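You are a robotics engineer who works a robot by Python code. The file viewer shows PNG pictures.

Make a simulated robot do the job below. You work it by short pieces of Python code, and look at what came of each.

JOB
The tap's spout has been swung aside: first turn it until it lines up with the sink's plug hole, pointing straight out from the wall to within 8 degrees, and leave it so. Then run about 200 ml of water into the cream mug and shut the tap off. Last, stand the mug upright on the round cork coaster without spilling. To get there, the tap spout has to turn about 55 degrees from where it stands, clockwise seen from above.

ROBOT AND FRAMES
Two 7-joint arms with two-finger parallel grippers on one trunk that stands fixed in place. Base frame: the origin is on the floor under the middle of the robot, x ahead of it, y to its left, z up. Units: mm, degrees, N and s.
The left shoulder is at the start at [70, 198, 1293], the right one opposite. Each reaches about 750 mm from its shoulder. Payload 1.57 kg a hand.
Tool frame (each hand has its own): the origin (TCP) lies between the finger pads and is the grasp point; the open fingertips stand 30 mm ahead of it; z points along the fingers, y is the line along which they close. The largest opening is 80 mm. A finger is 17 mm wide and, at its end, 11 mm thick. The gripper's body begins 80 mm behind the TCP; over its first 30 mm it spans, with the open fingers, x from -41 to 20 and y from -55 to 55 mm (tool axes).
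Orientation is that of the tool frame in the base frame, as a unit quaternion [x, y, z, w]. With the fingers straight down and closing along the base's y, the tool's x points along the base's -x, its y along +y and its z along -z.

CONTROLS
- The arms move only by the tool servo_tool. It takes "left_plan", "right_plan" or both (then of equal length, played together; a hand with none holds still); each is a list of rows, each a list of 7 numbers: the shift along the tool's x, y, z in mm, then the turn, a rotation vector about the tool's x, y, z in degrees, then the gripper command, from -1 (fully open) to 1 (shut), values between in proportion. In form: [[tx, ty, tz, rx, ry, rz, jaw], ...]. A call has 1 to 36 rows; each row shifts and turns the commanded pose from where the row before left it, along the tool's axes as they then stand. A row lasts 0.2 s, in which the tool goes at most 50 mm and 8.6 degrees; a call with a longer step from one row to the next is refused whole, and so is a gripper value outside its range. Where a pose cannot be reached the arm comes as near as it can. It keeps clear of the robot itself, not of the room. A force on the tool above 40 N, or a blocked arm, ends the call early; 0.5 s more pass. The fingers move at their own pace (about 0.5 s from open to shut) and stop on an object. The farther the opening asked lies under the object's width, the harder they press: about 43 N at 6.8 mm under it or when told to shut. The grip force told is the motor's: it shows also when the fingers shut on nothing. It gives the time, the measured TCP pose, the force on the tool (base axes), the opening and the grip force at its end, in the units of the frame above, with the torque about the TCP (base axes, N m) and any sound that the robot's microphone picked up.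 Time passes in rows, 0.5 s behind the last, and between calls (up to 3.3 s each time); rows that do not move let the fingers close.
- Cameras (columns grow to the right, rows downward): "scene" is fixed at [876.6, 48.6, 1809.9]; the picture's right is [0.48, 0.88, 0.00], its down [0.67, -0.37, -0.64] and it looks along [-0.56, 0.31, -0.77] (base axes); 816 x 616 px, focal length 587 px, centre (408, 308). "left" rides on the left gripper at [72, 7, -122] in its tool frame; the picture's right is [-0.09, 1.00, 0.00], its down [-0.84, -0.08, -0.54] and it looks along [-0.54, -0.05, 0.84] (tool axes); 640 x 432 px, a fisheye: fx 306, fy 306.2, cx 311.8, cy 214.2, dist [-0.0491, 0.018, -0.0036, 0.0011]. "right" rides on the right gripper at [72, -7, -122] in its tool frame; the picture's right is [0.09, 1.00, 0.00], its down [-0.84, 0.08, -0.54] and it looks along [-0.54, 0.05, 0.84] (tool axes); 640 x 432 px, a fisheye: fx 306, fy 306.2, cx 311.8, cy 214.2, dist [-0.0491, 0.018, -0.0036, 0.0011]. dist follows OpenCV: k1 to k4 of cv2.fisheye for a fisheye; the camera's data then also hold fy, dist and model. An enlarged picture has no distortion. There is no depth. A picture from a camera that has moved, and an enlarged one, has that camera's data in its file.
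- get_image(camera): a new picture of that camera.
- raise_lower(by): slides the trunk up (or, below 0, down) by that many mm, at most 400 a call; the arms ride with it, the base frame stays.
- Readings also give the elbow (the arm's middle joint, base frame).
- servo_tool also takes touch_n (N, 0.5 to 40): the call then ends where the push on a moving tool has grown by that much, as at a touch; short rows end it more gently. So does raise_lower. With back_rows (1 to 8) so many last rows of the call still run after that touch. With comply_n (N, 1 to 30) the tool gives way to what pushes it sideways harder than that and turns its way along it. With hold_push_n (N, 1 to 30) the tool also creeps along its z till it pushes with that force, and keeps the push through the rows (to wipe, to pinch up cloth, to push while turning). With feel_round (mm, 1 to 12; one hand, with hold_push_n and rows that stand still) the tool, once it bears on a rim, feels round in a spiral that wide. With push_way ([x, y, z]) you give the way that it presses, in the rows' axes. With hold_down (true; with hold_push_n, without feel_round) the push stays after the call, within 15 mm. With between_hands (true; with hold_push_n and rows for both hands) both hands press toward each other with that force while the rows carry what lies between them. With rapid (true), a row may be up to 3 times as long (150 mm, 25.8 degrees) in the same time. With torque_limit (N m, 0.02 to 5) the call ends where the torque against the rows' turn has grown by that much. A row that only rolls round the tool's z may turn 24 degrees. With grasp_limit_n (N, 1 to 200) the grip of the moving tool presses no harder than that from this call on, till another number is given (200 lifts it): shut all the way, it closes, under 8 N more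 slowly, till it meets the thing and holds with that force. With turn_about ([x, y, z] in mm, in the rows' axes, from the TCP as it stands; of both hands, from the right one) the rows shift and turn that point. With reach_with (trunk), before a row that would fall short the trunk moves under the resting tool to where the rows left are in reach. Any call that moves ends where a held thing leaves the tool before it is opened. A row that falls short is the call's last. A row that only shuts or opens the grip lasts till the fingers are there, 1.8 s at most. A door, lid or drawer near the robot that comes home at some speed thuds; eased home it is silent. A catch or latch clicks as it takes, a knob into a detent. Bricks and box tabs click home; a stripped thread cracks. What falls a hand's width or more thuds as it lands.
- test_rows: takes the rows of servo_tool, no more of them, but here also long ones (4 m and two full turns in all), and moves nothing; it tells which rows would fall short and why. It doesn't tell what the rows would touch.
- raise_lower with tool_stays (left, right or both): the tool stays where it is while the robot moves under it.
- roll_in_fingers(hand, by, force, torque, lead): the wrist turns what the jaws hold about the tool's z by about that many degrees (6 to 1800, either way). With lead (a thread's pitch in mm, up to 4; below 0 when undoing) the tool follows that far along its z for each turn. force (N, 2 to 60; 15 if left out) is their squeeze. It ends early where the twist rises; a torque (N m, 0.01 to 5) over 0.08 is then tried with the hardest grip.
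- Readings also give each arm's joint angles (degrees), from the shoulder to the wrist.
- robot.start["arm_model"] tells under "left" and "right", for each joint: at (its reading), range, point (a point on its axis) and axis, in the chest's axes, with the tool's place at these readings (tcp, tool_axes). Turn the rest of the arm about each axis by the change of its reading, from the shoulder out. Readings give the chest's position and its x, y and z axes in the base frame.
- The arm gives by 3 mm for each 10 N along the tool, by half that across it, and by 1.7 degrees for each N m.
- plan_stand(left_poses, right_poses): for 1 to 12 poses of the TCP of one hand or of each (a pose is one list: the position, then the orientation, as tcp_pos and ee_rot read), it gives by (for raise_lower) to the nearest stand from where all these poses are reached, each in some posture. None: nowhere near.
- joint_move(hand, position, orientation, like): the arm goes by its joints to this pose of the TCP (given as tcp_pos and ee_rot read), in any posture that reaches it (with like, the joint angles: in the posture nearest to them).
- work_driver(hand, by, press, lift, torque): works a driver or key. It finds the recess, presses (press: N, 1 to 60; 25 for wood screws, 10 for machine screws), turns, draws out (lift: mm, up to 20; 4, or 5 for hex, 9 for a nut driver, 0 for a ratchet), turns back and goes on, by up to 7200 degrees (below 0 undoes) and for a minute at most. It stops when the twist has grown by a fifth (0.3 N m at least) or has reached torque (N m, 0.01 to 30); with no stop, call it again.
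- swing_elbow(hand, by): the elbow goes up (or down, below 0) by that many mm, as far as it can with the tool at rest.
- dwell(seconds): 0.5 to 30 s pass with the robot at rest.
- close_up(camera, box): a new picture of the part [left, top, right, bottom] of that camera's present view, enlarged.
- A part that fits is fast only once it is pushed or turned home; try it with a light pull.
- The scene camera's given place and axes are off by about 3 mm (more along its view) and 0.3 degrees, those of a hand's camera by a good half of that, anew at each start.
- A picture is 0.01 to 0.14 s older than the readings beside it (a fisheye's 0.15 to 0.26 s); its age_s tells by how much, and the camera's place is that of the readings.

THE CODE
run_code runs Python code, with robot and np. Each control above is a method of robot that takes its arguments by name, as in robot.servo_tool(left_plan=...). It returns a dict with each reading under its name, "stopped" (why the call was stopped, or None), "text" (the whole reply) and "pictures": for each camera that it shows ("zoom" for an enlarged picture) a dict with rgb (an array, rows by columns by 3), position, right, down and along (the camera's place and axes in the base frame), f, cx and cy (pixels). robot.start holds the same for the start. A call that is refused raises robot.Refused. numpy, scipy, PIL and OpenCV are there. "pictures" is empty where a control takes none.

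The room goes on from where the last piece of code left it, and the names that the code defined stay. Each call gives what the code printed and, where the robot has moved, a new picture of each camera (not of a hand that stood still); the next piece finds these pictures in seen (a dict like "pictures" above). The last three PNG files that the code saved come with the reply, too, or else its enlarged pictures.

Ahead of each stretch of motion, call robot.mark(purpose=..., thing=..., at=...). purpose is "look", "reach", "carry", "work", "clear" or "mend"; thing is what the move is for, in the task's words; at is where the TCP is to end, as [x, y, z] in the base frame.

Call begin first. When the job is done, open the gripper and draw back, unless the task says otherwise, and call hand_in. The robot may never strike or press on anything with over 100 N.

Request:
begin()

```text
The code runs in /workdir/runs/start0.
time_s: 0.0
left_tcp_pos: [79.2, 536.6, 1321.5]
left_ee_rot: [0.001, 1.0, 0.0, -0.001]
left_ft_force: [0.2, 0.5, -0.7]
left_torque: [0.05, -0.01, -0.02]
left_opening: 79.9
left_grasp_force: 0.0
left_joint angles: [149.2, 9.0, 59.7, 99.5, 30.7, 90.0, 54.7]
left_elbow: [180.8, 260.8, 1511.5]
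right_tcp_pos: [391.2, 3.6, 1302.7]
right_ee_rot: [-0.001, 1.0, -0.001, -0.001]
right_ft_force: [0.0, -0.3, 0.1]
right_torque: [0.0, 0.01, -0.03]
right_opening: 80.1
right_grasp_force: 0.2
right_joint angles: [116.9, 19.6, -75.6, 96.6, 119.4, -108.5, 85.2]
right_elbow: [285.9, -256.6, 1409.7]
trunk travel left (down, up): [-867.0, 73.0]
chest position: [2.4, 1.8, 1293.0]
chest axes: [[1.0, -0.0002, -0.0017], [0.0002, 1.0, -0.0012], [0.0017, 0.0012, 1.0]]
at 0 s; pictures: scene, right, left
```

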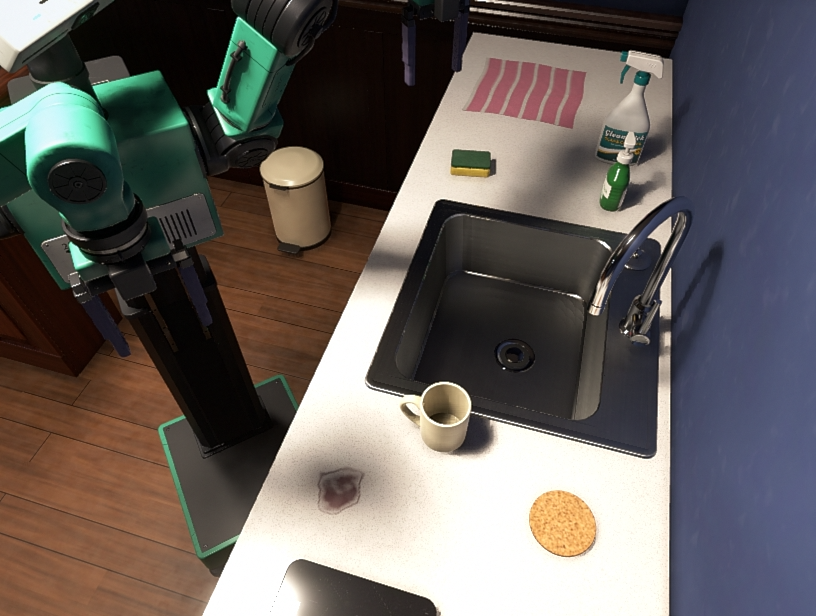

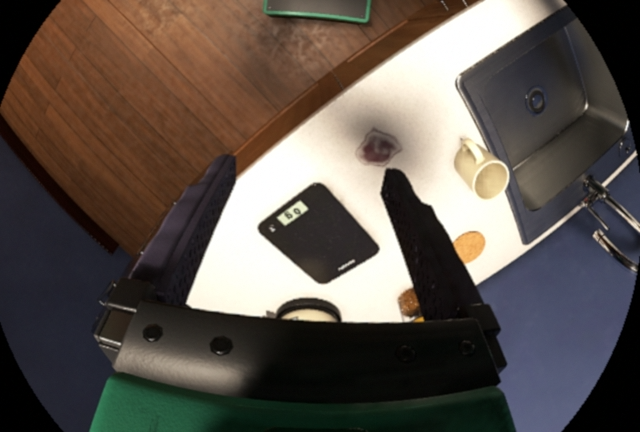

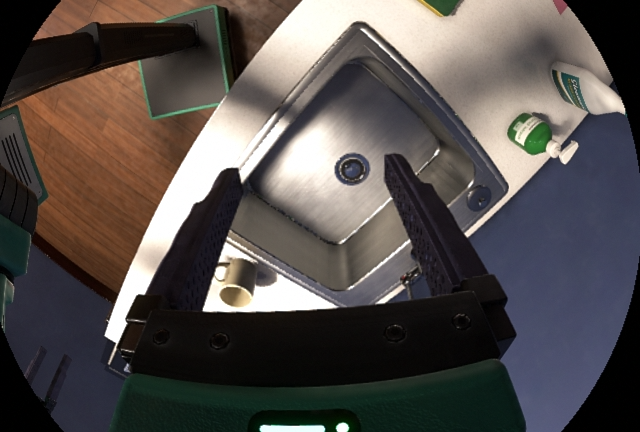

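```python
import json
S=robot.start
print(S.keys())
for k,v in S.items():
    if k not in('pictures','text'): print(k,v)
for c,p in S['pictures'].items():
    print(c,{k:(v if k!='rgb' else v.shape) for k,v in p.items()})
z1=robot.close_up(camera='scene',box=[560,180,740,360])
z2=robot.close_up(camera='scene',box=[600,280,680,360])
z3=robot.close_up(camera='right',box=[540,150,640,280])
print(z1['text'])
print({k:(v if k!='rgb' else v.shape) for k,v in z1['pictures']['zoom'].items()})
```

```text
dict_keys(['stopped', 'text', 'time_s', 'left_tcp_pos', 'left_ee_rot', 'left_ft_force', 'left_torque', 'left_opening', 'left_grasp_force', 'left_joint angles', 'left_elbow', 'right_tcp_pos', 'right_ee_rot', 'right_ft_force', 'right_torque', 'right_opening', 'right_grasp_force', 'right_joint angles', 'right_elbow', 'trunk travel left (down, up)', 'chest position', 'chest axes', 'pictures', 'arm_model'])
stopped None
time_s 0.0
left_tcp_pos [79.2, 536.6, 1321.5]
left_ee_rot [0.001, 1.0, 0.0, -0.001]
left_ft_force [0.2, 0.5, -0.7]
left_torque [0.05, -0.01, -0.02]
left_opening 79.9
left_grasp_force 0.0
left_joint angles [149.2, 9.0, 59.7, 99.5, 30.7, 90.0, 54.7]
left_elbow [180.8, 260.8, 1511.5]
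right_tcp_pos [391.2, 3.6, 1302.7]
right_ee_rot [-0.001, 1.0, -0.001, -0.001]
right_ft_force [0.0, -0.3, 0.1]
right_torque [0.0, 0.01, -0.03]
right_opening 80.1
right_grasp_force 0.2
right_joint angles [116.9, 19.6, -75.6, 96.6, 119.4, -108.5, 85.2]
right_elbow [285.9, -256.6, 1409.7]
trunk travel left (down, up) [-867.0, 73.0]
chest position [2.4, 1.8, 1293.0]
chest axes [[1.0, -0.0002, -0.0017], [0.0002, 1.0, -0.0012], [0.0017, 0.0012, 1.0]]
arm_model {'left': {'at': [149.17, 8.96, 59.75, 99.52, 30.71, 90.0, 54.66], 'range': [[-66.0, 170.0], [-23.0, 147.0], [-147.0, 147.0], [2.0, 144.0], [-164.0, 164.0], [-115.0, 115.0], [-172.0, 172.0]], 'point': [[67.8, 132.0, 0.6], [67.8, 196.8, 0.7], [105.6, 208.4, 64.3], [180.0, 259.2, 216.8], [138.7, 341.8, 240.8], [73.4, 533.2, 241.0], [73.5, 533.3, 186.0]], 'axis': [[0.0, -1.0, -0.0012], [-0.8596, -0.0006, 0.511], [-0.5048, -0.1548, -0.8493], [-0.7024, -0.4982, 0.5083], [0.5784, -0.8157, -0.0003], [-0.8157, -0.5784, -0.0028], [-0.0021, -0.0019, 1.0]], 'slides': [False, False, False, False, False, False, False], 'tcp': [73.8, 533.6, 31.0], 'tool_axes': [[-1.0, 0.0, -0.0021], [0.0, 1.0, 0.0019], [0.0021, 0.0019, -1.0]]}, 'right': {'at': [116.88, 19.64, -75.56, 96.61, 119.37, -108.53, 85.19], 'range': [[-66.0, 170.0], [-23.0, 147.0], [-147.0, 147.0], [2.0, 144.0], [-164.0, 164.0], [-115.0, 115.0], [-172.0, 172.0]], 'point': [[67.8, -135.1, 0.3], [67.8, -199.9, 0.2], [130.7, -225.1, 32.2], [282.4, -258.7, 117.1], [313.4, -178.9, 159.2], [385.9, -0.6, 221.3], [386.1, -0.5, 166.3]], 'axis': [[0.0, -1.0, -0.0012], [0.4536, 0.0011, -0.8912], [0.8393, -0.3366, 0.4269], [-0.514, -0.2358, 0.8247], [0.0792, 0.9443, 0.3193], [0.9964, -0.0843, 0.0023], [0.0024, 0.0014, -1.0]], 'slides': [False, False, False, False, False, False, False], 'tcp':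 [386.4, -0.3, 11.3], 'tool_axes': [[-1.0, 0.0005, -0.0024], [0.0004, 1.0, 0.0014], [0.0024, 0.0014, -1.0]]}}
scene {'position': array([ 876.6,   48.6, 1809.9]), 'right': array([0.4815, 0.8764, 0.    ]), 'down': array([ 0.6732, -0.3699, -0.6403]), 'along': array([-0.5612,  0.3083, -0.7681]), 'f': 586.9, 'cx': 408.0, 'cy': 308.0, 'age_s': 0.079, 'rgb': (616, 816, 3)}
right {'position': array([ 319.4,   -2.5, 1424.3]), 'right': array([-0.0914,  0.9958,  0.0011]), 'down': array([0.8382, 0.0763, 0.54  ]), 'along': array([ 0.5377,  0.0502, -0.8417]), 'f': 306.0, 'cx': 311.8, 'cy': 214.2, 'fy': 306.2, 'dist': array([-0.0491,  0.018 , -0.0036,  0.0011]), 'model': 'fisheye', 'age_s': 0.217, 'rgb': (432, 640, 3)}
left {'position': array([   6.3,  543.2, 1445.1]), 'right': array([ 9.240e-02,  9.957e-01, -8.000e-04]), 'down': array([ 0.8374, -0.0773,  0.5411]), 'along': array([ 0.5387, -0.0507, -0.841 ]), 'f': 306.0, 'cx': 311.8, 'cy': 214.2, 'fy': 306.2, 'dist': array([-0.0491,  0.018 , -0.0036,  0.0011]), 'model': 'fisheye', 'age_s': 0.187, 'rgb': (432, 640, 3)}
3.42 times; it has an f, cx and cy of its own
{'position': array([ 876.6,   48.6, 1809.9]), 'right': array([0.4815, 0.8764, 0.    ]), 'down': array([ 0.6732, -0.3699, -0.6403]), 'along': array([-0.5612,  0.3083, -0.7681]), 'f': 2008.4, 'cx': -420.2, 'cy': 438.0, 'age_s': 0.079, 'rgb': (616, 816, 3)}
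at 0 s; pictures: 002_zoom.png, 003_zoom.png, 004_zoom.png
```

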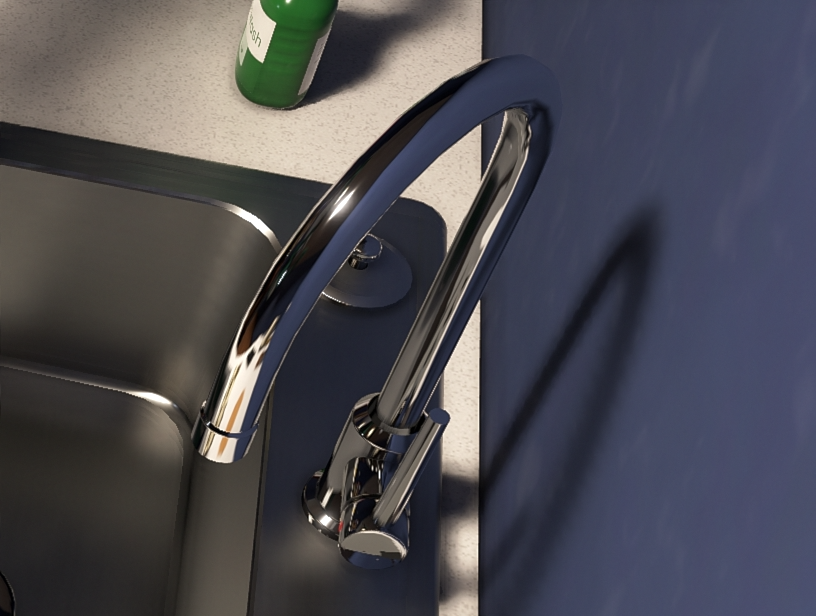

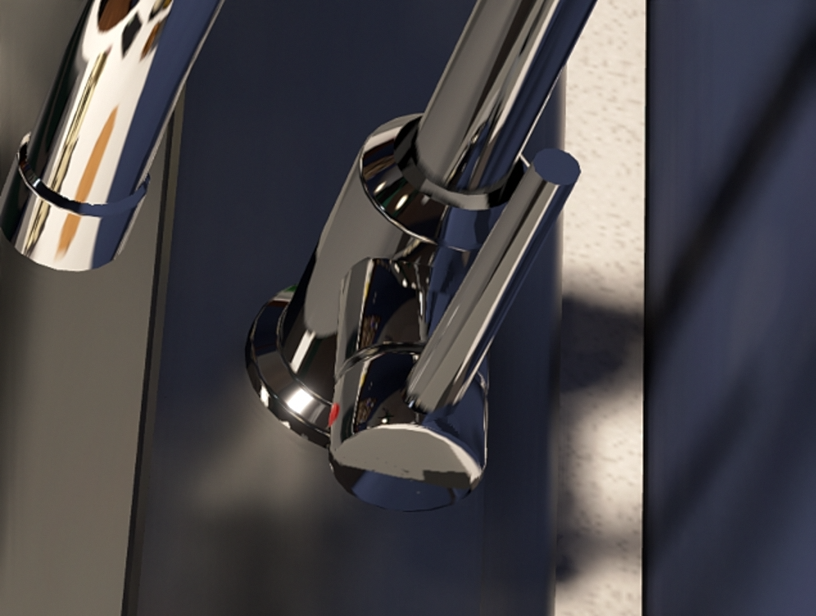

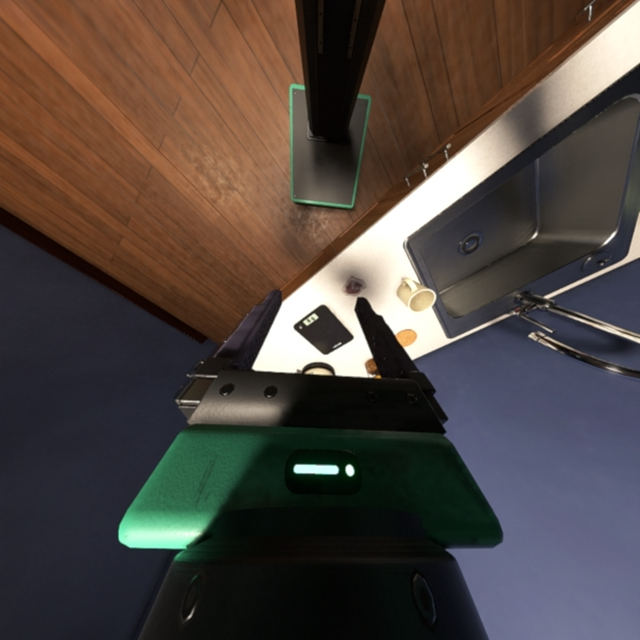

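```python
import cv2
from PIL import Image
from scipy.spatial.transform import Rotation as R
np.set_printoptions(precision=2,suppress=True,linewidth=160)
print(z3['text'],{k:(v if k!='rgb' else v.shape) for k,v in z3['pictures']['zoom'].items()})
def ray(p,u,v):
    fy=p.get('fy',p['f'])
    if p.get('model')=='fisheye':
        K=np.array([[p['f'],0,p['cx']],[0,fy,p['cy']],[0,0,1.]])
        xy=cv2.fisheye.undistortPoints(np.array([[[u,v]]],float),K,np.array(p['dist'],float))[0,0]
        x,y=xy
    else:
        x=(u-p['cx'])/p['f'];y=(v-p['cy'])/fy
    d=x*np.array(p['right'])+y*np.array(p['down'])+np.array(p['along'])
    return np.array(p['position'],float),d/np.linalg.norm(d)
def proj(p,P):
    P=np.atleast_2d(np.array(P,float))-np.array(p['position'])
    c=np.stack([P@np.array(p['right']),P@np.array(p['down']),P@np.array(p['along'])],1)
    fy=p.get('fy',p['f'])
    if p.get('model')=='fisheye':
        r=np.hypot(c[:,0],c[:,1]);th=np.arctan2(r,c[:,2]);k=p['dist']
        td=th*(1+k[0]*th**2+k[1]*th**4+k[2]*th**6+k[3]*th**8)
        return np.stack([p['cx']+p['f']*td*c[:,0]/np.maximum(r,1e-9),p['cy']+fy*td*c[:,1]/np.maximum(r,1e-9)],1)
    return np.stack([p['cx']+p['f']*c[:,0]/c[:,2],p['cy']+fy*c[:,1]/c[:,2]],1)
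def onz(p,u,v,z):
    o,d=ray(p,u,v);return o+d*(z-o[2])/d[2]
def tri(*obs):
    A=np.zeros((3,3));b=np.zeros(3);rs=[]
    for p,u,v in obs:
        o,d=ray(p,u,v);M=np.eye(3)-np.outer(d,d);A+=M;b+=M@o;rs.append((o,d))
    X=np.linalg.solve(A,b)
    return X,[round(float(np.linalg.norm(np.cross(X-o,d))),1) for o,d in rs]
def zoom(cam,box):
    return robot.close_up(camera=cam,box=box)['pictures']['zoom']
def info(p): return {k:(v if k!='rgb' else v.shape) for k,v in p.items()}
def save(p,n): Image.fromarray(p['rgb'] if isinstance(p,dict) else p).save(n)
P0=S['pictures']
za=zoom('right',[440,120,530,210]);print(info(za))
zb=zoom('left',[190,235,290,325]);print(info(zb))
zc=zoom('scene',[385,365,495,465])
```

```text
0.49 times; it has an f, cx and cy of its own {'position': array([ 319.4,   -2.5, 1424.3]), 'right': array([-0.09,  1.  ,  0.  ]), 'down': array([0.84, 0.08, 0.54]), 'along': array([ 0.54,  0.05, -0.84]), 'f': 149.2, 'cx': 319.8, 'cy': 319.8, 'age_s': 0.217, 'rgb': (640, 640, 3)}
{'position': array([ 319.4,   -2.5, 1424.3]), 'right': array([-0.09,  1.  ,  0.  ]), 'down': array([0.84, 0.08, 0.54]), 'along': array([ 0.54,  0.05, -0.84]), 'f': 1309.4, 'cx': -588.7, 'cy': 594.5, 'age_s': 0.217, 'rgb': (640, 640, 3)}
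{'position': array([   6.3,  543.2, 1445.1]), 'right': array([ 0.09,  1.  , -0.  ]), 'down': array([ 0.84, -0.08,  0.54]), 'along': array([ 0.54, -0.05, -0.84]), 'f': 1697.3, 'cx': 761.2, 'cy': -84.4, 'age_s': 0.187, 'rgb': (640, 640, 3)}
at 0 s; pictures: 005_zoom.png, 006_zoom.png, 007_zoom.png
```

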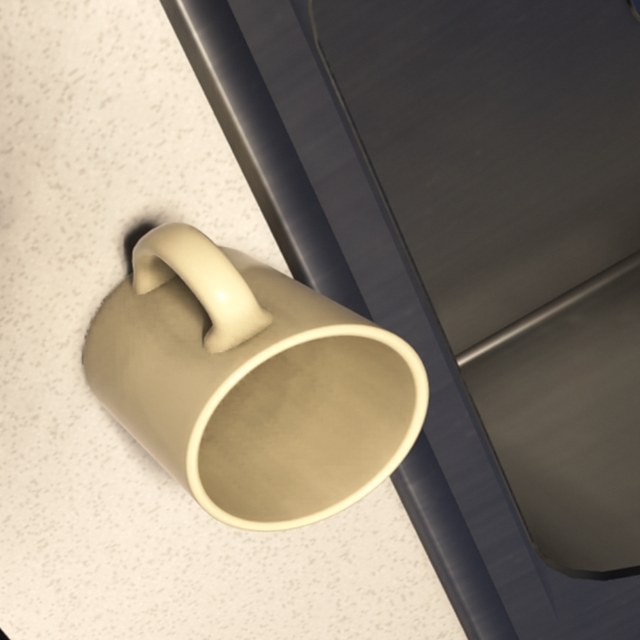

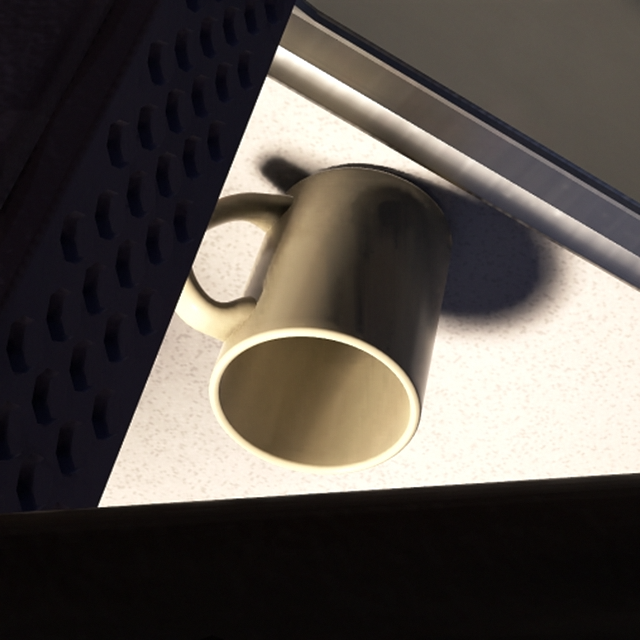

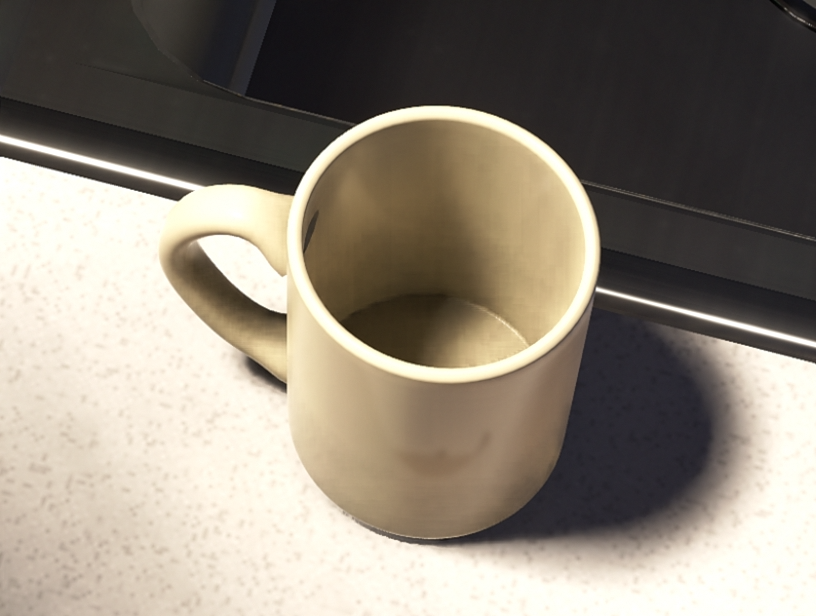

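```python
from scipy.optimize import least_squares
def fitcirc(obs,x0):
    def f(x):
        r=[]
        for p,pts in obs:
            for u,v in pts:
                q=onz(p,u,v,x[2]); r.append(np.hypot(q[0]-x[0],q[1]-x[1])-x[3])
        return r
    s=least_squares(f,x0); return s.x,np.round(s.fun,1)
obs=[(zc,[(438,105),(288,238),(601,250),(445,382),(330,145),(560,155),(560,335),(330,333)]),
(za,[(186,468),(265,531),(430,395),(345,323),(245,362),(370,492)]),
(zb,[(209,388),(298,328),(421,412),(335,474)])]
print(fitcirc(obs,[400,300,950,40]))
for i in range(3): print(fitcirc([o for j,o in enumerate(obs) if j!=i],[400,300,950,40])[0])
print('plug',tri((P0['scene'],514,355),(P0['right'],536,100),(P0['left'],352,169)))
zd=zoom('scene',[515,480,610,565])
ze=zoom('right',[440,220,500,275])
zf=zoom('right',[570,160,630,260]);print(info(zf))
```

```text
(array([ 489.77,  328.96, 1006.66,   39.97]), array([ 0.2, -0.1, -0.2,  0.7, -0. , -0.3, -0.9,  0.2,  0.2,  0.5,  0.3, -0.2, -0.2,  0.3, -0.6,  0.5, -0.2, -0.2]))
[ 489.98  329.22 1006.44   40.04]
[ 489.63  328.9  1006.46   39.89]
[ 489.9   328.59 1007.22   39.96]
plug (array([330.06, 615.22, 743.68]), [1.8, 1.1, 0.8])
{'position': array([ 319.4,   -2.5, 1424.3]), 'right': array([-0.09,  1.  ,  0.  ]), 'down': array([0.84, 0.08, 0.54]), 'along': array([ 0.54,  0.05, -0.84]), 'f': 872.4, 'cx': -1030.3, 'cy': 342.6, 'age_s': 0.217, 'rgb': (640, 640, 3)}
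at 0 s; pictures: 008_zoom.png, 009_zoom.png, 010_zoom.png
```

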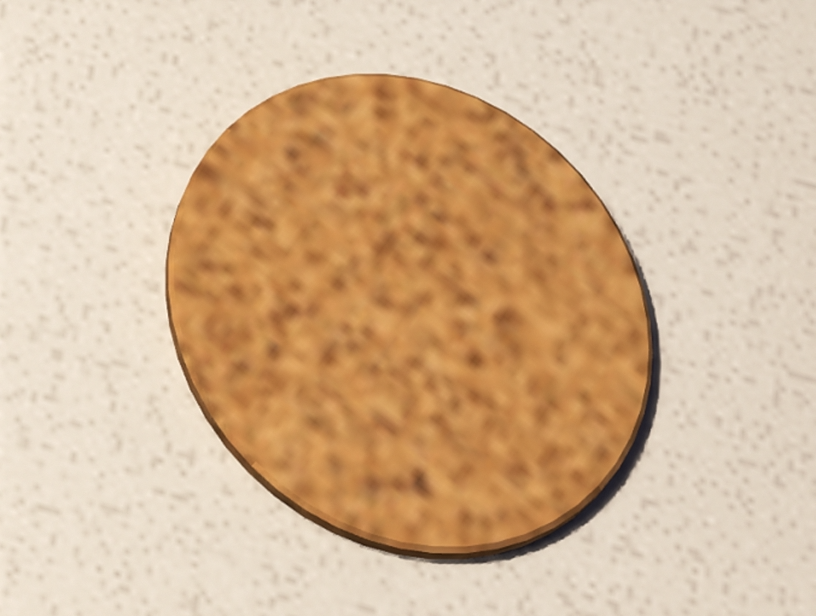

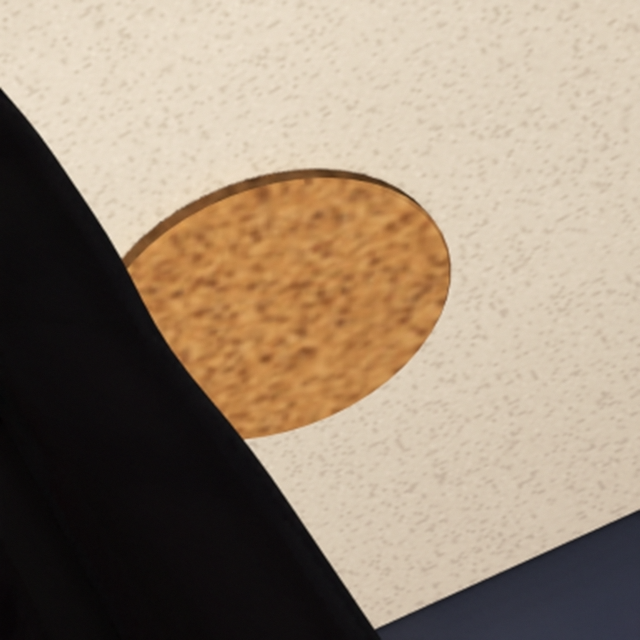

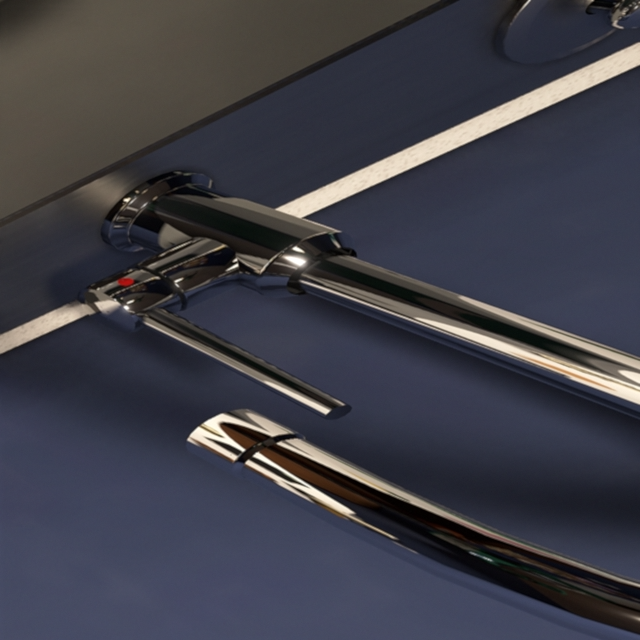

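```python
Z1=z1['pictures']['zoom'];Z2=z2['pictures']['zoom'];Z3=z3['pictures']['zoom']
obs=[(zd,[(370,74),(168,280),(651,345),(450,551),(228,128),(560,152),(590,500),(250,465)]),
(ze,[(320,178),(451,275),(250,438),(180,222),(380,388)])]
print('coaster',fitcirc(obs,[600,400,910,50]))
print('lever top',tri((Z2,556,166),(zf,340,411)))
print('lever base',tri((Z2,431,400),(zf,148,315)))
print('red',tri((Z2,334,411),(zf,126,283)))
print('spout tip',tri((Z2,60,232),(zf,205,432)))
print('spout ring',tri((Z2,83,167),(zf,268,450)))
print('riser base',tri((Z2,467,148),(zf,322,272)))
print('tap foot',tri((Z2,335,365),(zf,158,212)))
# sink corners
print('sink FR',tri((P0['scene'],367,383),(P0['right'],457,79)))
print('sink BR',tri((P0['scene'],654,456),(P0['right'],526,244)))
print('sink FL',tri((P0['scene'],438,200),(P0['left'],359,21)))
print('stain',tri((P0['scene'],340,490),(P0['right'],378,149)))
for z in (900,910):
  print(z,'wall',[onz(P0['scene'],*q,z) for q in [(670,600),(672,70)]],'front',[onz(P0['scene'],*q,z) for q in [(204,614),(474,34)]])
zg=zoom('left',[385,255,435,305])
zh=zoom('scene',[350,180,720,470])
zi=zoom('right',[250,170,390,295])
```

```text
coaster (array([708.05, 409.2 , 917.18,  50.02]), array([-0.4,  0.1, -0.3,  0. , -0.2, -0.3,  0.1,  0.5,  0.1,  0.6, -0.7, -0.2,  0.8]))
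lever top (array([ 523.88,  717.51, 1069.67]), [0.2, 0.2])
lever base (array([520.54, 721.54, 979.27]), [0.6, 0.6])
red (array([506.6 , 709.51, 967.09]), [0.4, 0.4])
spout tip (array([ 512.84,  574.44, 1116.94]), [1.1, 1.1])
spout ring (array([ 509.58,  578.34, 1132.88]), [0.1, 0.1])
riser base (array([477.16, 765.49, 998.38]), [1.6, 1.6])
tap foot (array([475.96, 754.77, 923.73]), [0.6, 0.6])
sink FR (array([338.68, 259.79, 911.28]), [0.1, 0.1])
sink BR (array([692.18, 614.51, 907.94]), [0.8, 0.8])
sink FL (array([-26.11, 623.88, 921.23]), [0.3, 0.3])
stain (array([496.92, 134.43, 910.99]), [0.2, 0.2])
900 wall [array([867.13, 480.24, 900.  ]), array([-228.65, 1574.26,  900.  ])] front [array([ 564.83, -107.62,  900.  ]), array([-716.3 , 1172.56,  900.  ])]
910 wall [array([867.23, 475.5 , 910.  ]), array([-216.51, 1557.49,  910.  ])] front [array([ 568.26, -105.9 ,  910.  ]), array([-698.79, 1160.21,  910.  ])]
at 0 s; pictures: 011_zoom.png, 012_zoom.png, 013_zoom.png
```

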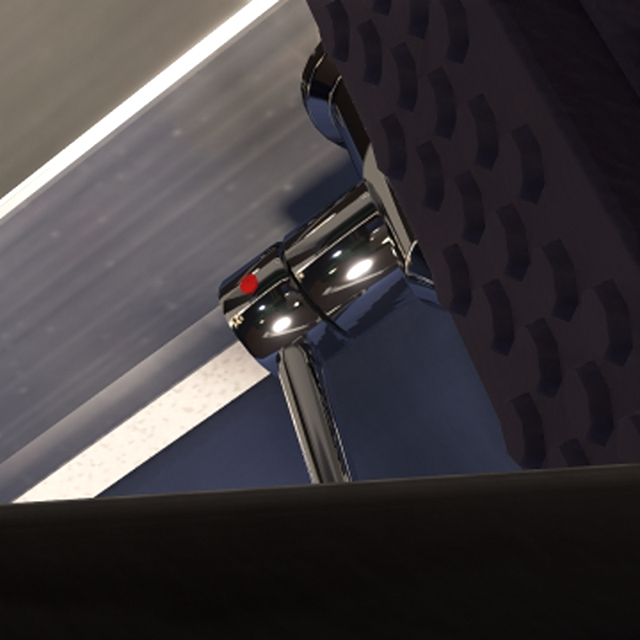

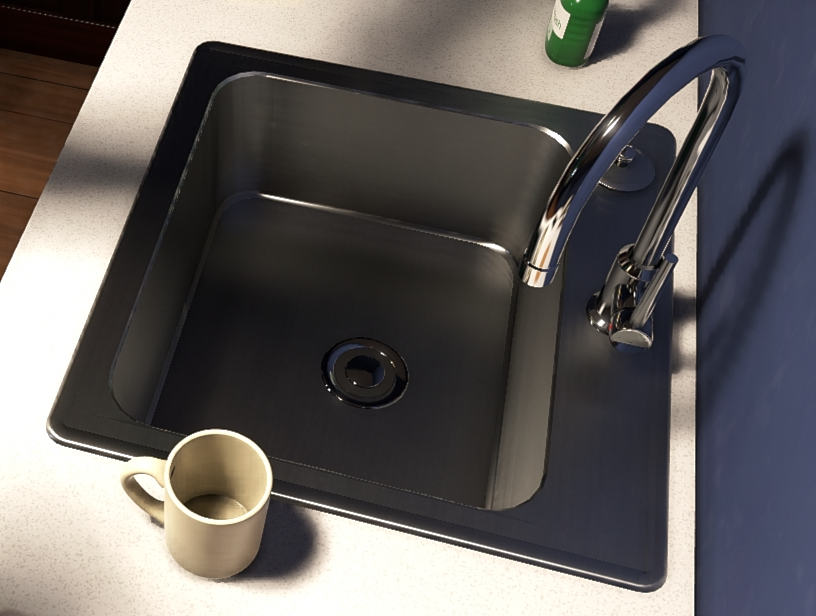

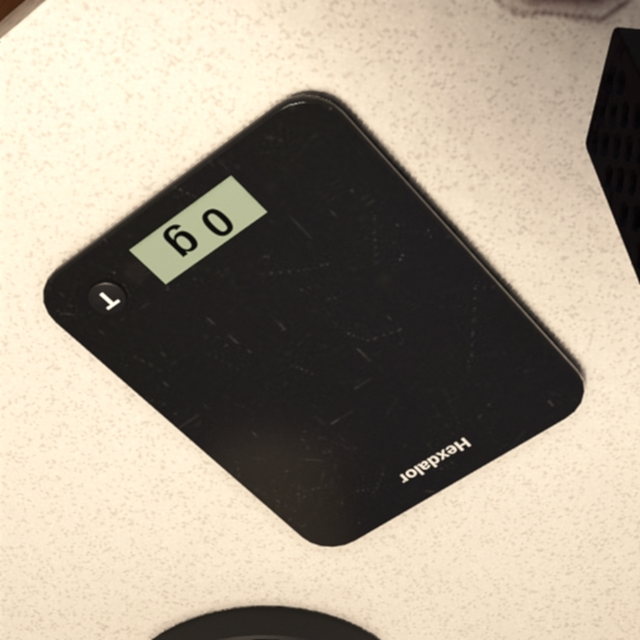

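```python
A=np.array([1,1,0])/2**.5;B=np.array([-1,1,0])/2**.5;UP=np.array([0,0,1.])
def ab(P): P=np.array(P);return np.array([P@A,P@B,P[2]])
def W(a,b,z): return a*A+b*B+z*UP
zp1=zoom('scene',[480,325,550,385])
zp2=zoom('left',[322,139,382,199])
zp3=zoom('right',[515,78,557,122])
```

```text
at 0 s; pictures: 014_zoom.png, 015_zoom.png, 016_zoom.png
```

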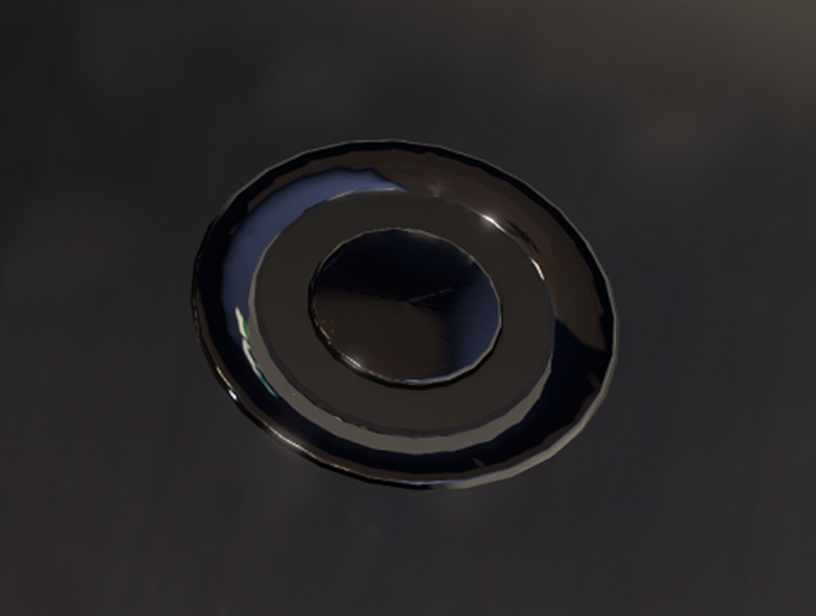

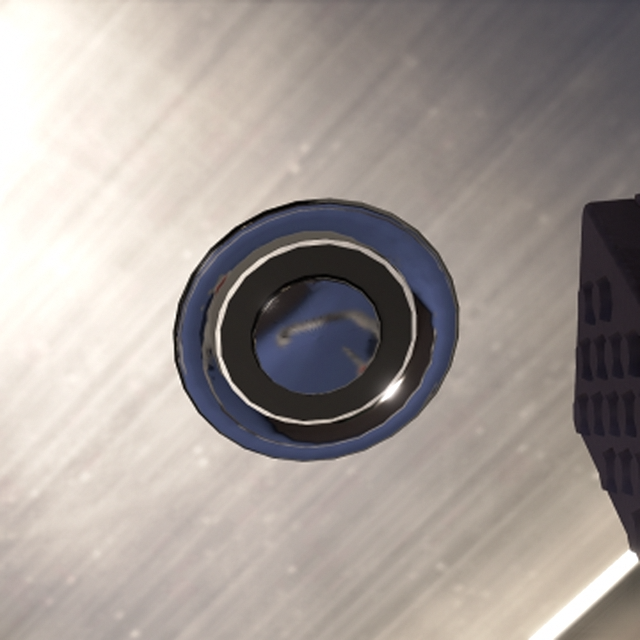

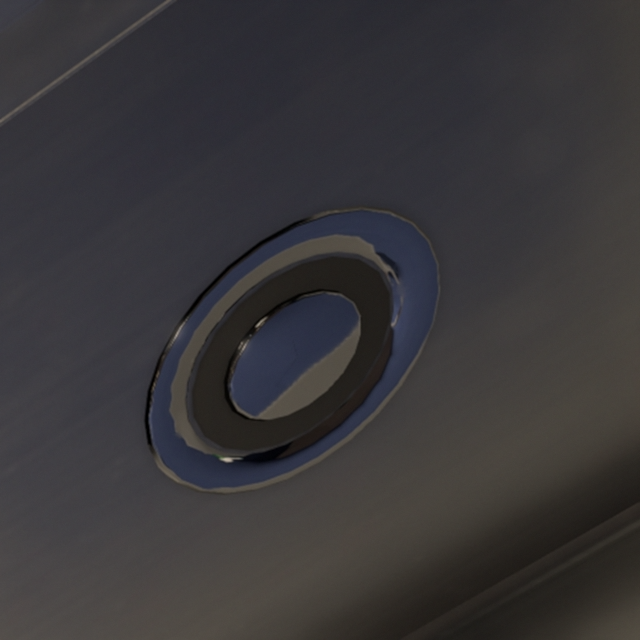

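```python
zs1=zoom('scene',[575,185,705,325])
zs2=zoom('right',[585,195,637,272]);print(info(zs2))
zs3=zoom('left',[230,20,510,300])
```

```text
{'position': array([ 319.4,   -2.5, 1424.3]), 'right': array([-0.09,  1.  ,  0.  ]), 'down': array([0.84, 0.08, 0.54]), 'along': array([ 0.54,  0.05, -0.84]), 'f': 282.9, 'cx': 33.1, 'cy': 33.1, 'age_s': 0.217, 'rgb': (640, 640, 3)}
at 0 s; pictures: 017_zoom.png, 018_zoom.png, 019_zoom.png
```

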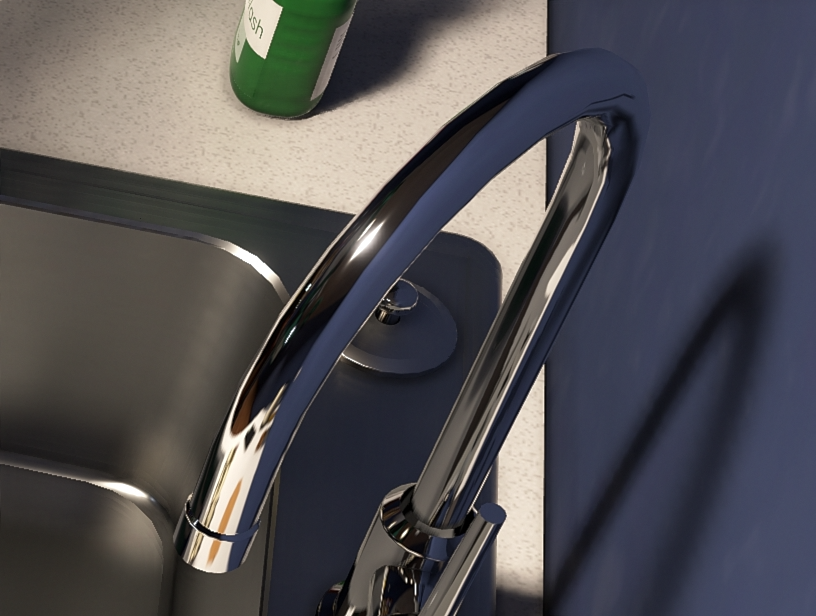

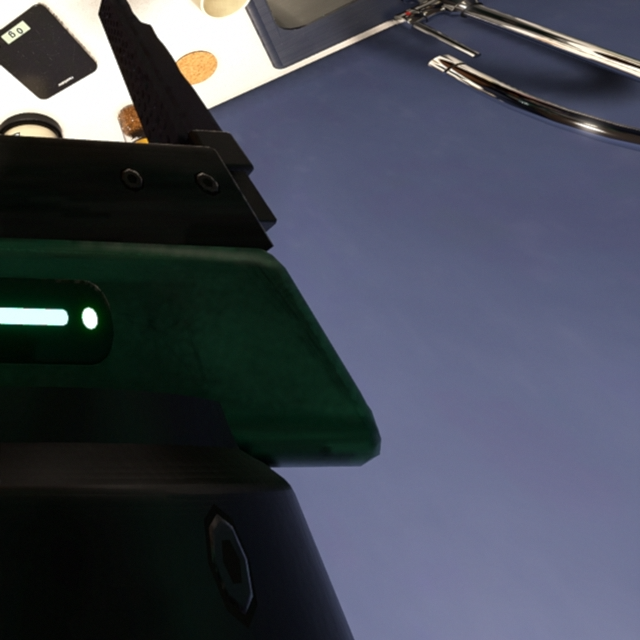

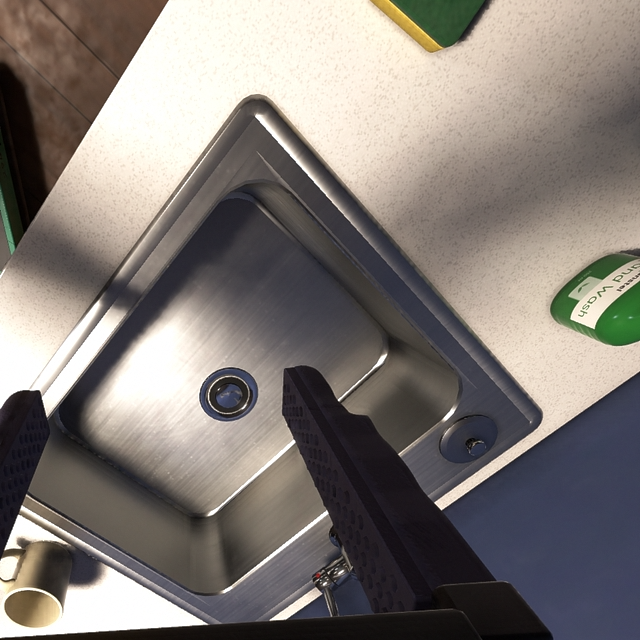

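```python
obs=[(zp1,[(385,140),(192,295),(619,335),(430,489),(250,185),(560,215),(570,440),(250,415)]),
(zp2,[(322,198),(173,340),(460,318),(310,461)]),
(zp3,[(360,208),(441,280),(146,420),(220,493)])]
x,r=fitcirc(obs,[330,615,744,42]);print('drain',x,ab(x[:3]),r);DRAIN=x[:3]
def spout(x,al=None,n=400):
    x0,y0,z0,r,phi,L,a=x
    if al is not None:a=al
    e=np.array([np.cos(np.radians(a)),np.sin(np.radians(a)),0]);o=np.array([x0,y0,0])
    p1=[o+UP*z for z in np.linspace(915,z0,n)]
    p2=[o+e*r*(1-np.cos(t))+UP*(z0+r*np.sin(t)) for t in np.linspace(0,np.radians(phi),n)]
    t=np.radians(phi);d=e*np.sin(t)+UP*np.cos(t)
    p3=[p2[-1]+d*s for s in np.linspace(0,L,n//4)]
    return np.array(p1+p2+p3)
cl=[(zs1,[(212,545),(225,505),(250,430),(285,352),(335,287),(400,214),(470,143),(540,92),(600,200),(545,305),(495,402),(450,495),(347,610)]),
(zf,[(205,432),(268,450),(350,491),(450,535),(550,575),(630,603),(322,272),(450,316),(630,381),(158,212)]),
(zs2,[(520,100),(580,123),(630,135),(560,39),(630,66)]),
(Z3,[(600,363),(632,373),(600,325),(632,337)])]
def f(x):
    P=spout(x);r=[]
    for p,pts in cl:
        for u,v in pts:
            o,d=ray(p,u,v);r.append(np.linalg.norm(np.cross(P-o,d),axis=1).min())
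    for p,u,v in[(Z2,60,230),(zf,205,432)]:
        o,d=ray(p,u,v);r+=list(np.cross(P[-1]-o,d))
    return r
s=least_squares(f,[478,762,1150,90,168,40,-80],diff_step=1e-3);SP=s.x;print(SP,np.round(s.fun,1));print(ab([SP[0],SP[1],0]))
print('tip',spout(SP)[-1],'after',ab(spout(SP,-135)[-1]))
def overlay(p,P,name,col=(0,255,0),r=1):
    im=np.ascontiguousarray(p['rgb']).copy()
    for u,v in proj(p,P):
        if abs(u)<5e3 and abs(v)<5e3: cv2.circle(im,(int(round(u)),int(round(v))),r,col,-1)
    save(im,name)
overlay(zs1,spout(SP)[::8],'o1.png')
# sink rim
for q in [(110,390),(200,125),(330,80),(500,118),(572,190),(548,460),(420,497),(150,425)]: print(ab(onz(zh,*q,913)))
# handle
MUG=np.array([489.8,329,1006.7])
print('handle upper root',tri((zc,292,225),(za,238,332),(zb,240,322)))
print('handle lower root',tri((zc,292,350),(za,155,280),(zb,278,212)))
```

```text
drain [331.9  616.67 745.66  45.45] [670.75 201.36 745.66] [ 0.6 -0.2  0.6  0.2 -0.6 -0.3  0.4 -0.8  0.6  1.2 -1.  -0.7 -0.7  0.6 -0.  -0. ]
[ 476.45  763.1  1169.2    93.23  174.12   62.17  -79.89] [ 2.5  1.   1.6  3.1  1.4  0.2  0.3  0.6  5.3  4.1  3.1  3.1 14.6  3.   1.2  0.3  1.1  1.2  1.3  1.2  0.3  0.4  0.8  0.4  1.4  0.7  2.4  0.4  1.4  0.5  0.4
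  1.3  1.6 -0.9 -1.6 -0.6 -1.2 -2.7]
[876.49 202.69   0.  ]
tip [ 510.2   573.74 1116.91] after [ 684.15  202.69 1116.91]
[459.17  -2.56 913.  ]
[451.57 341.12 913.  ]
[568.33 447.79 913.  ]
[749.71 438.82 913.  ]
[828.66 353.94 913.  ]
[829.69  32.   913.  ]
[732.32 -32.59 913.  ]
[502.32 -27.38 913.  ]
handle upper root (array([460.96, 302.04, 990.31]), [1.6, 1.5, 1.3])
handle lower root (array([463.02, 302.  , 928.95]), [1.0, 1.5, 1.0])
at 0 s; pictures: o1.png
```

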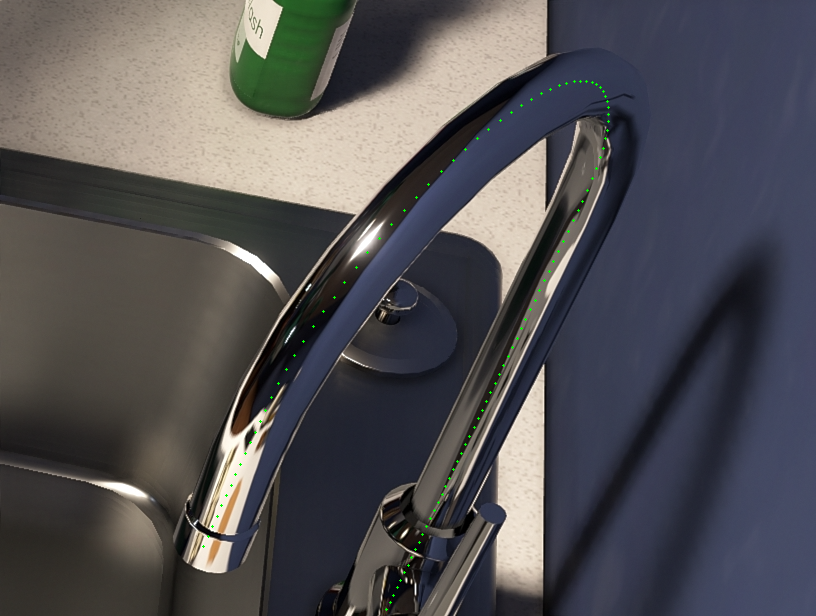

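```python
ed=[(zs1,[(190,505),(228,415),(266,335),(318,258),(378,190),(450,120),(520,68),(590,48),(647,115),(262,510),(280,440),(312,392),(345,350),(405,272),(470,203),(540,143),
(572,150),(548,212),(497,318),(420,478),(545,360),(498,452),(600,250),(630,180)]),
(Z2,[(424,112),(477,2),(522,150),(597,2),(77,2),(32,120),(222,2),(155,160)]),
(zf,[(360,260),(500,308),(638,358),(330,303),(450,343),(636,408),(310,443),(400,484),(500,524),(638,578),(270,481),(350,520),(450,562),(600,628)]),
(zs2,[(560,31),(560,47),(630,57),(630,76),(580,115),(580,132),(630,127),(630,143)])]
def f(x):
    P=spout(x[:7]);r=[]
    for p,pts in ed:
        for u,v in pts:
            o,d=ray(p,u,v);r.append(np.linalg.norm(np.cross(P-o,d),axis=1).min()-x[7])
    for p,u,v in[(Z2,66,222),(zf,208,432)]:
        o,d=ray(p,u,v);r+=list(np.cross(P[-1]-o,d))
    return r
s=least_squares(f,[478,762,1170,93,170,50,-80,12],diff_step=1e-3,loss='soft_l1');SP=s.x[:7];print(s.x,np.round(s.fun,1));print(ab([SP[0],SP[1],0]))
print('tip',spout(SP)[-1],'after',ab(spout(SP,-135)[-1]))
overlay(zs1,spout(SP)[::8],'o1.png');overlay(zf,spout(SP)[::8],'o2.png')
# handle profile in its plane
def onplane(p,u,v,P,n):
    o,d=ray(p,u,v);return o+d*((P-o)@n)/(d@n)
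for ang in (-138,-136,-134):
    h=np.array([np.cos(np.radians(ang)),np.sin(np.radians(ang)),0]);n=np.cross(UP,h)
    pts=[onplane(zc,u,v,MUG,n) for u,v in [(288,228),(255,215),(220,210),(190,220),(175,245),(185,275),(210,302),(245,328),(285,348)]]
    print(ang,[(round((q-MUG)@h),round(q[2])) for q in pts])
    if ang==-136: overlay(za,pts,'o3.png',r=3)
```

```text
[ 477.11  764.82 1167.78   93.84  176.4    57.09  -80.06   10.78] [ 0.1 -0.2  0.9  1.1  0.2  0.1  0.6  0.5  0.1  0.8 -3.  -0.9  0.9  1.2  1.7  1.7  0.2 -0.4  0.1  0.9  0.5  0.1  0.7 -0.3  1.3  0.9  0.3  0.7  2.   1.4  0.4
  1.2 -0.5 -0.4 -1.4  2.5  0.2 -1.8 -1.2 -0.9  0.4 -0.9 -1.1 -1.6 -3.4 -0.9  1.2 -4.3 -1.1 -1.3 -4.4 -0.6 -2.6 -3.6  1.4 -0.2 -0.9 -1.1 -1.3 -3.1]
[878.18 203.44   0.  ]
tip [ 510.1   576.62 1116.7 ] after [ 687.11  203.44 1116.7 ]
-138 [(42, 989), (51, 990), (61, 988), (69, 978), (73, 963), (70, 948), (63, 938), (53, 930), (42, 925)]
-136 [(41, 991), (50, 993), (60, 991), (68, 982), (72, 967), (70, 953), (63, 942), (53, 933), (41, 928)]
-134 [(41, 994), (50, 997), (59, 995), (67, 986), (72, 972), (69, 957), (62, 946), (52, 936), (41, 931)]
at 0 s; pictures: o1.png, o2.png, o3.png
```

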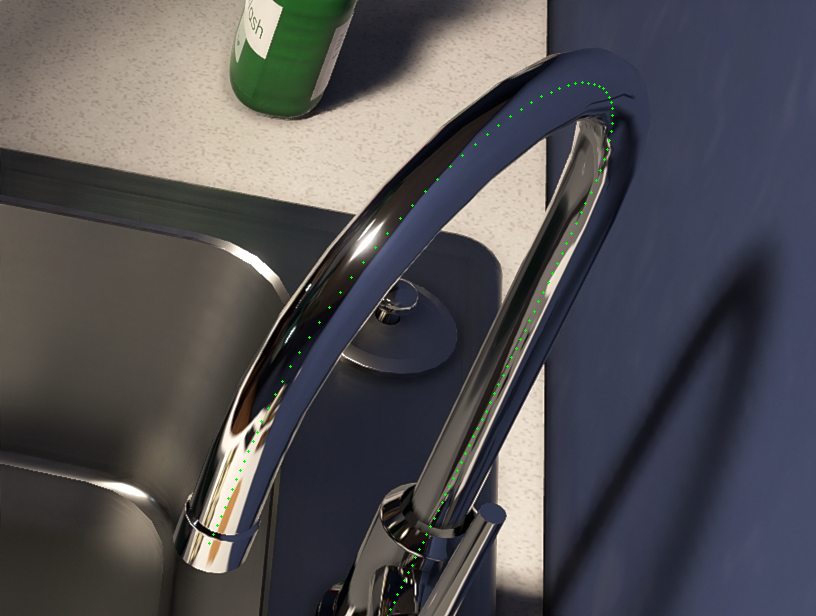

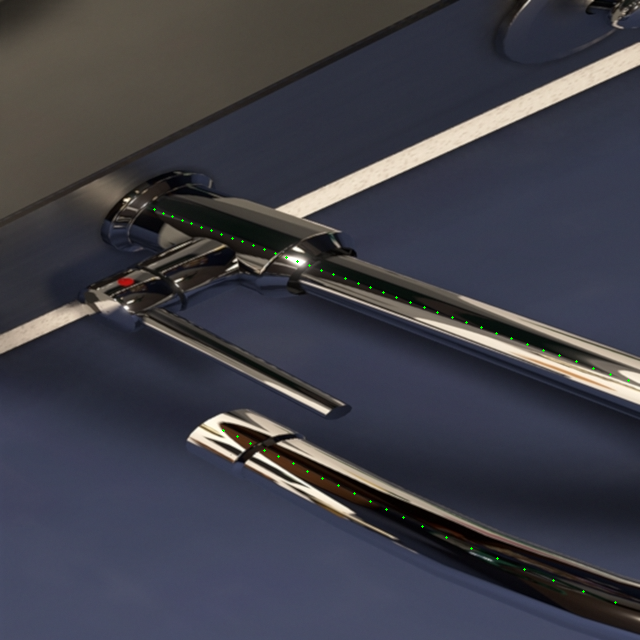

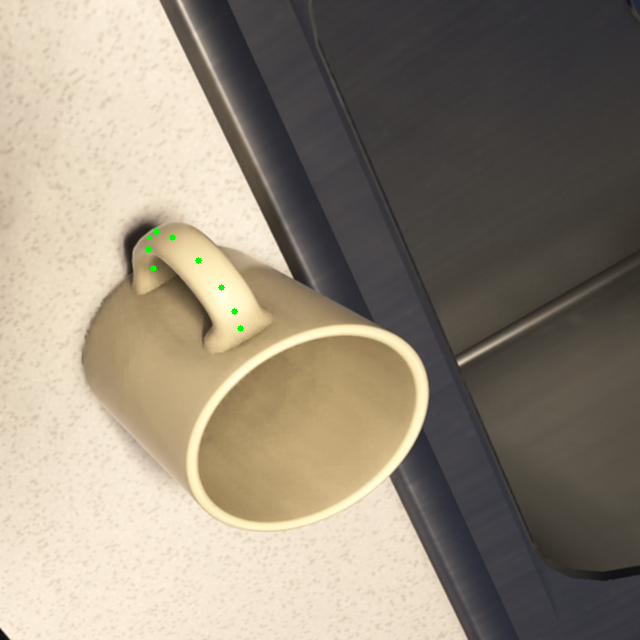

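```python
from scipy.spatial.transform import Slerp
from scipy.interpolate import PchipInterpolator
def ori(yaw,p):
    y,p=np.radians([yaw,p])
    z=np.array([np.cos(p)*np.cos(y),np.cos(p)*np.sin(y),-np.sin(p)])
    x=np.array([np.sin(p)*np.cos(y),np.sin(p)*np.sin(y),np.cos(p)])
    return R.from_matrix(np.stack([x,np.cross(z,x),z],1))
def e2(a): return np.array([np.cos(np.radians(a)),np.sin(np.radians(a)),0])
last=S
def cur(): return np.array(last['left_tcp_pos'],float),R.from_quat(last['left_ee_rot'])
def jaw(w): return float(np.clip(1-2*w/80,-1,1))
def torows(poses,jaws,start=None):
    p,r=start or cur();rows=[]
    if np.isscalar(jaws): jaws=[jaws]*len(poses)
    for (q,s),j in zip(poses,jaws):
        rows.append([float(v) for v in list(r.inv().apply(q-p))+list((r.inv()*s).as_rotvec(degrees=True))+[j]]);p,r=q,s
    return rows
def path(way,n,start=None,ease=0.25):
    # smooth path through way points, eased at both ends
    way=[start or cur()]+list(way)
    d=[0]
    for (p,r),(q,s) in zip(way[:-1],way[1:]):
        d.append(d[-1]+max(np.linalg.norm(q-p),np.degrees((r.inv()*s).magnitude())*5,1e-3))
    d=np.array(d)/d[-1]
    P=PchipInterpolator(d,np.array([ab(w[0]) for w in way]));Q=Slerp(d,R.concatenate([w[1] for w in way]))
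    t=(np.arange(n)+.5)/n;v=np.minimum(1,np.minimum(t,1-t)/ease) if ease else np.ones(n)
    s=np.clip(np.cumsum(v)/v.sum(),0,1)
    return [(W(*P(x)),Q(x)) for x in s]
def mx(rows):
    r=np.array(rows);return np.linalg.norm(r[:,:3],axis=1).max().round(1),np.linalg.norm(r[:,3:6],axis=1).max().round(1)
def show(r):
    print('t',r['time_s'],'stop',r['stopped'],'tcp',r['left_tcp_pos'],'ab',ab(r['left_tcp_pos']),'F',r['left_ft_force'],'T',r['left_torque'],'open',r['left_opening'],r['left_grasp_force'],'\n  q',r['left_joint angles'],'elbow',r['left_elbow'],'chest',r.get('chest position'),r.get('sound'))
def go(rows,**k):
    global last
    last=robot.servo_tool(left_plan=rows,**k);show(last);return last
def pl(p): return [float(v) for v in list(p[0])+list(p[1].as_quat())]
AX=np.array([477,763.5,0])
def spose(al,rad=184,z=1160,p=30,back=0):
    r=ori(al+180,p);return AX+e2(al)*rad+UP*z-r.apply([0,0,back]),r
def mpose(c,zbase,haz=-135,p=60,back=0):
    r=ori(haz+180,p);return np.array([c[0],c[1],zbase+55])+e2(haz)*69-r.apply([0,0,back]),r
COAST=np.array([708,409.2,917])
keys=[spose(-80,back=70),spose(-80),spose(-135),spose(-135,back=70),mpose(MUG,911),mpose(W(680,202,0),745),(np.array([523,718,1050.]),ori(60,20)),mpose(COAST,917,-160),mpose(COAST,917,-160,back=70)]
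print(robot.plan_stand(left_poses=[pl(k) for k in keys])['text'])
rows=torows(path([spose(-80,back=70)],20),-1);print(mx(rows))
t=robot.test_rows(left_plan=rows);print(t)
seq=[spose(-80,back=70),spose(-80),spose(-100),spose(-118),spose(-135),spose(-135,back=70),mpose(MUG,911,back=70),mpose(MUG,911),mpose(MUG,950),mpose(W(620,150,0),950),mpose(W(680,202,0),745),mpose(W(680,202,0),745,back=80),(W(640,60,1030),ori(60,20)),(np.array([523,718,1050.]),ori(60,20))]
print(robot.test_rows(left_plan=torows(seq,-1))['text'])
```

```text
by: -100.0
(np.float64(30.6), np.float64(6.4))
{'stopped': None, 'text': 'every row is in reach', 'every row is in reach': '', 'pictures': {}}
left hand would fall short: row 7, 8, 9, 10, 14 (row 7: joint 3 at its end (1 is at the shoulder); short by 125.0 mm and 10.0 degrees; another posture of the arm reaches the last pose; with reach_with the robot looks for a place from which the rows are in reach)
at 0 s; pictures: scene
```

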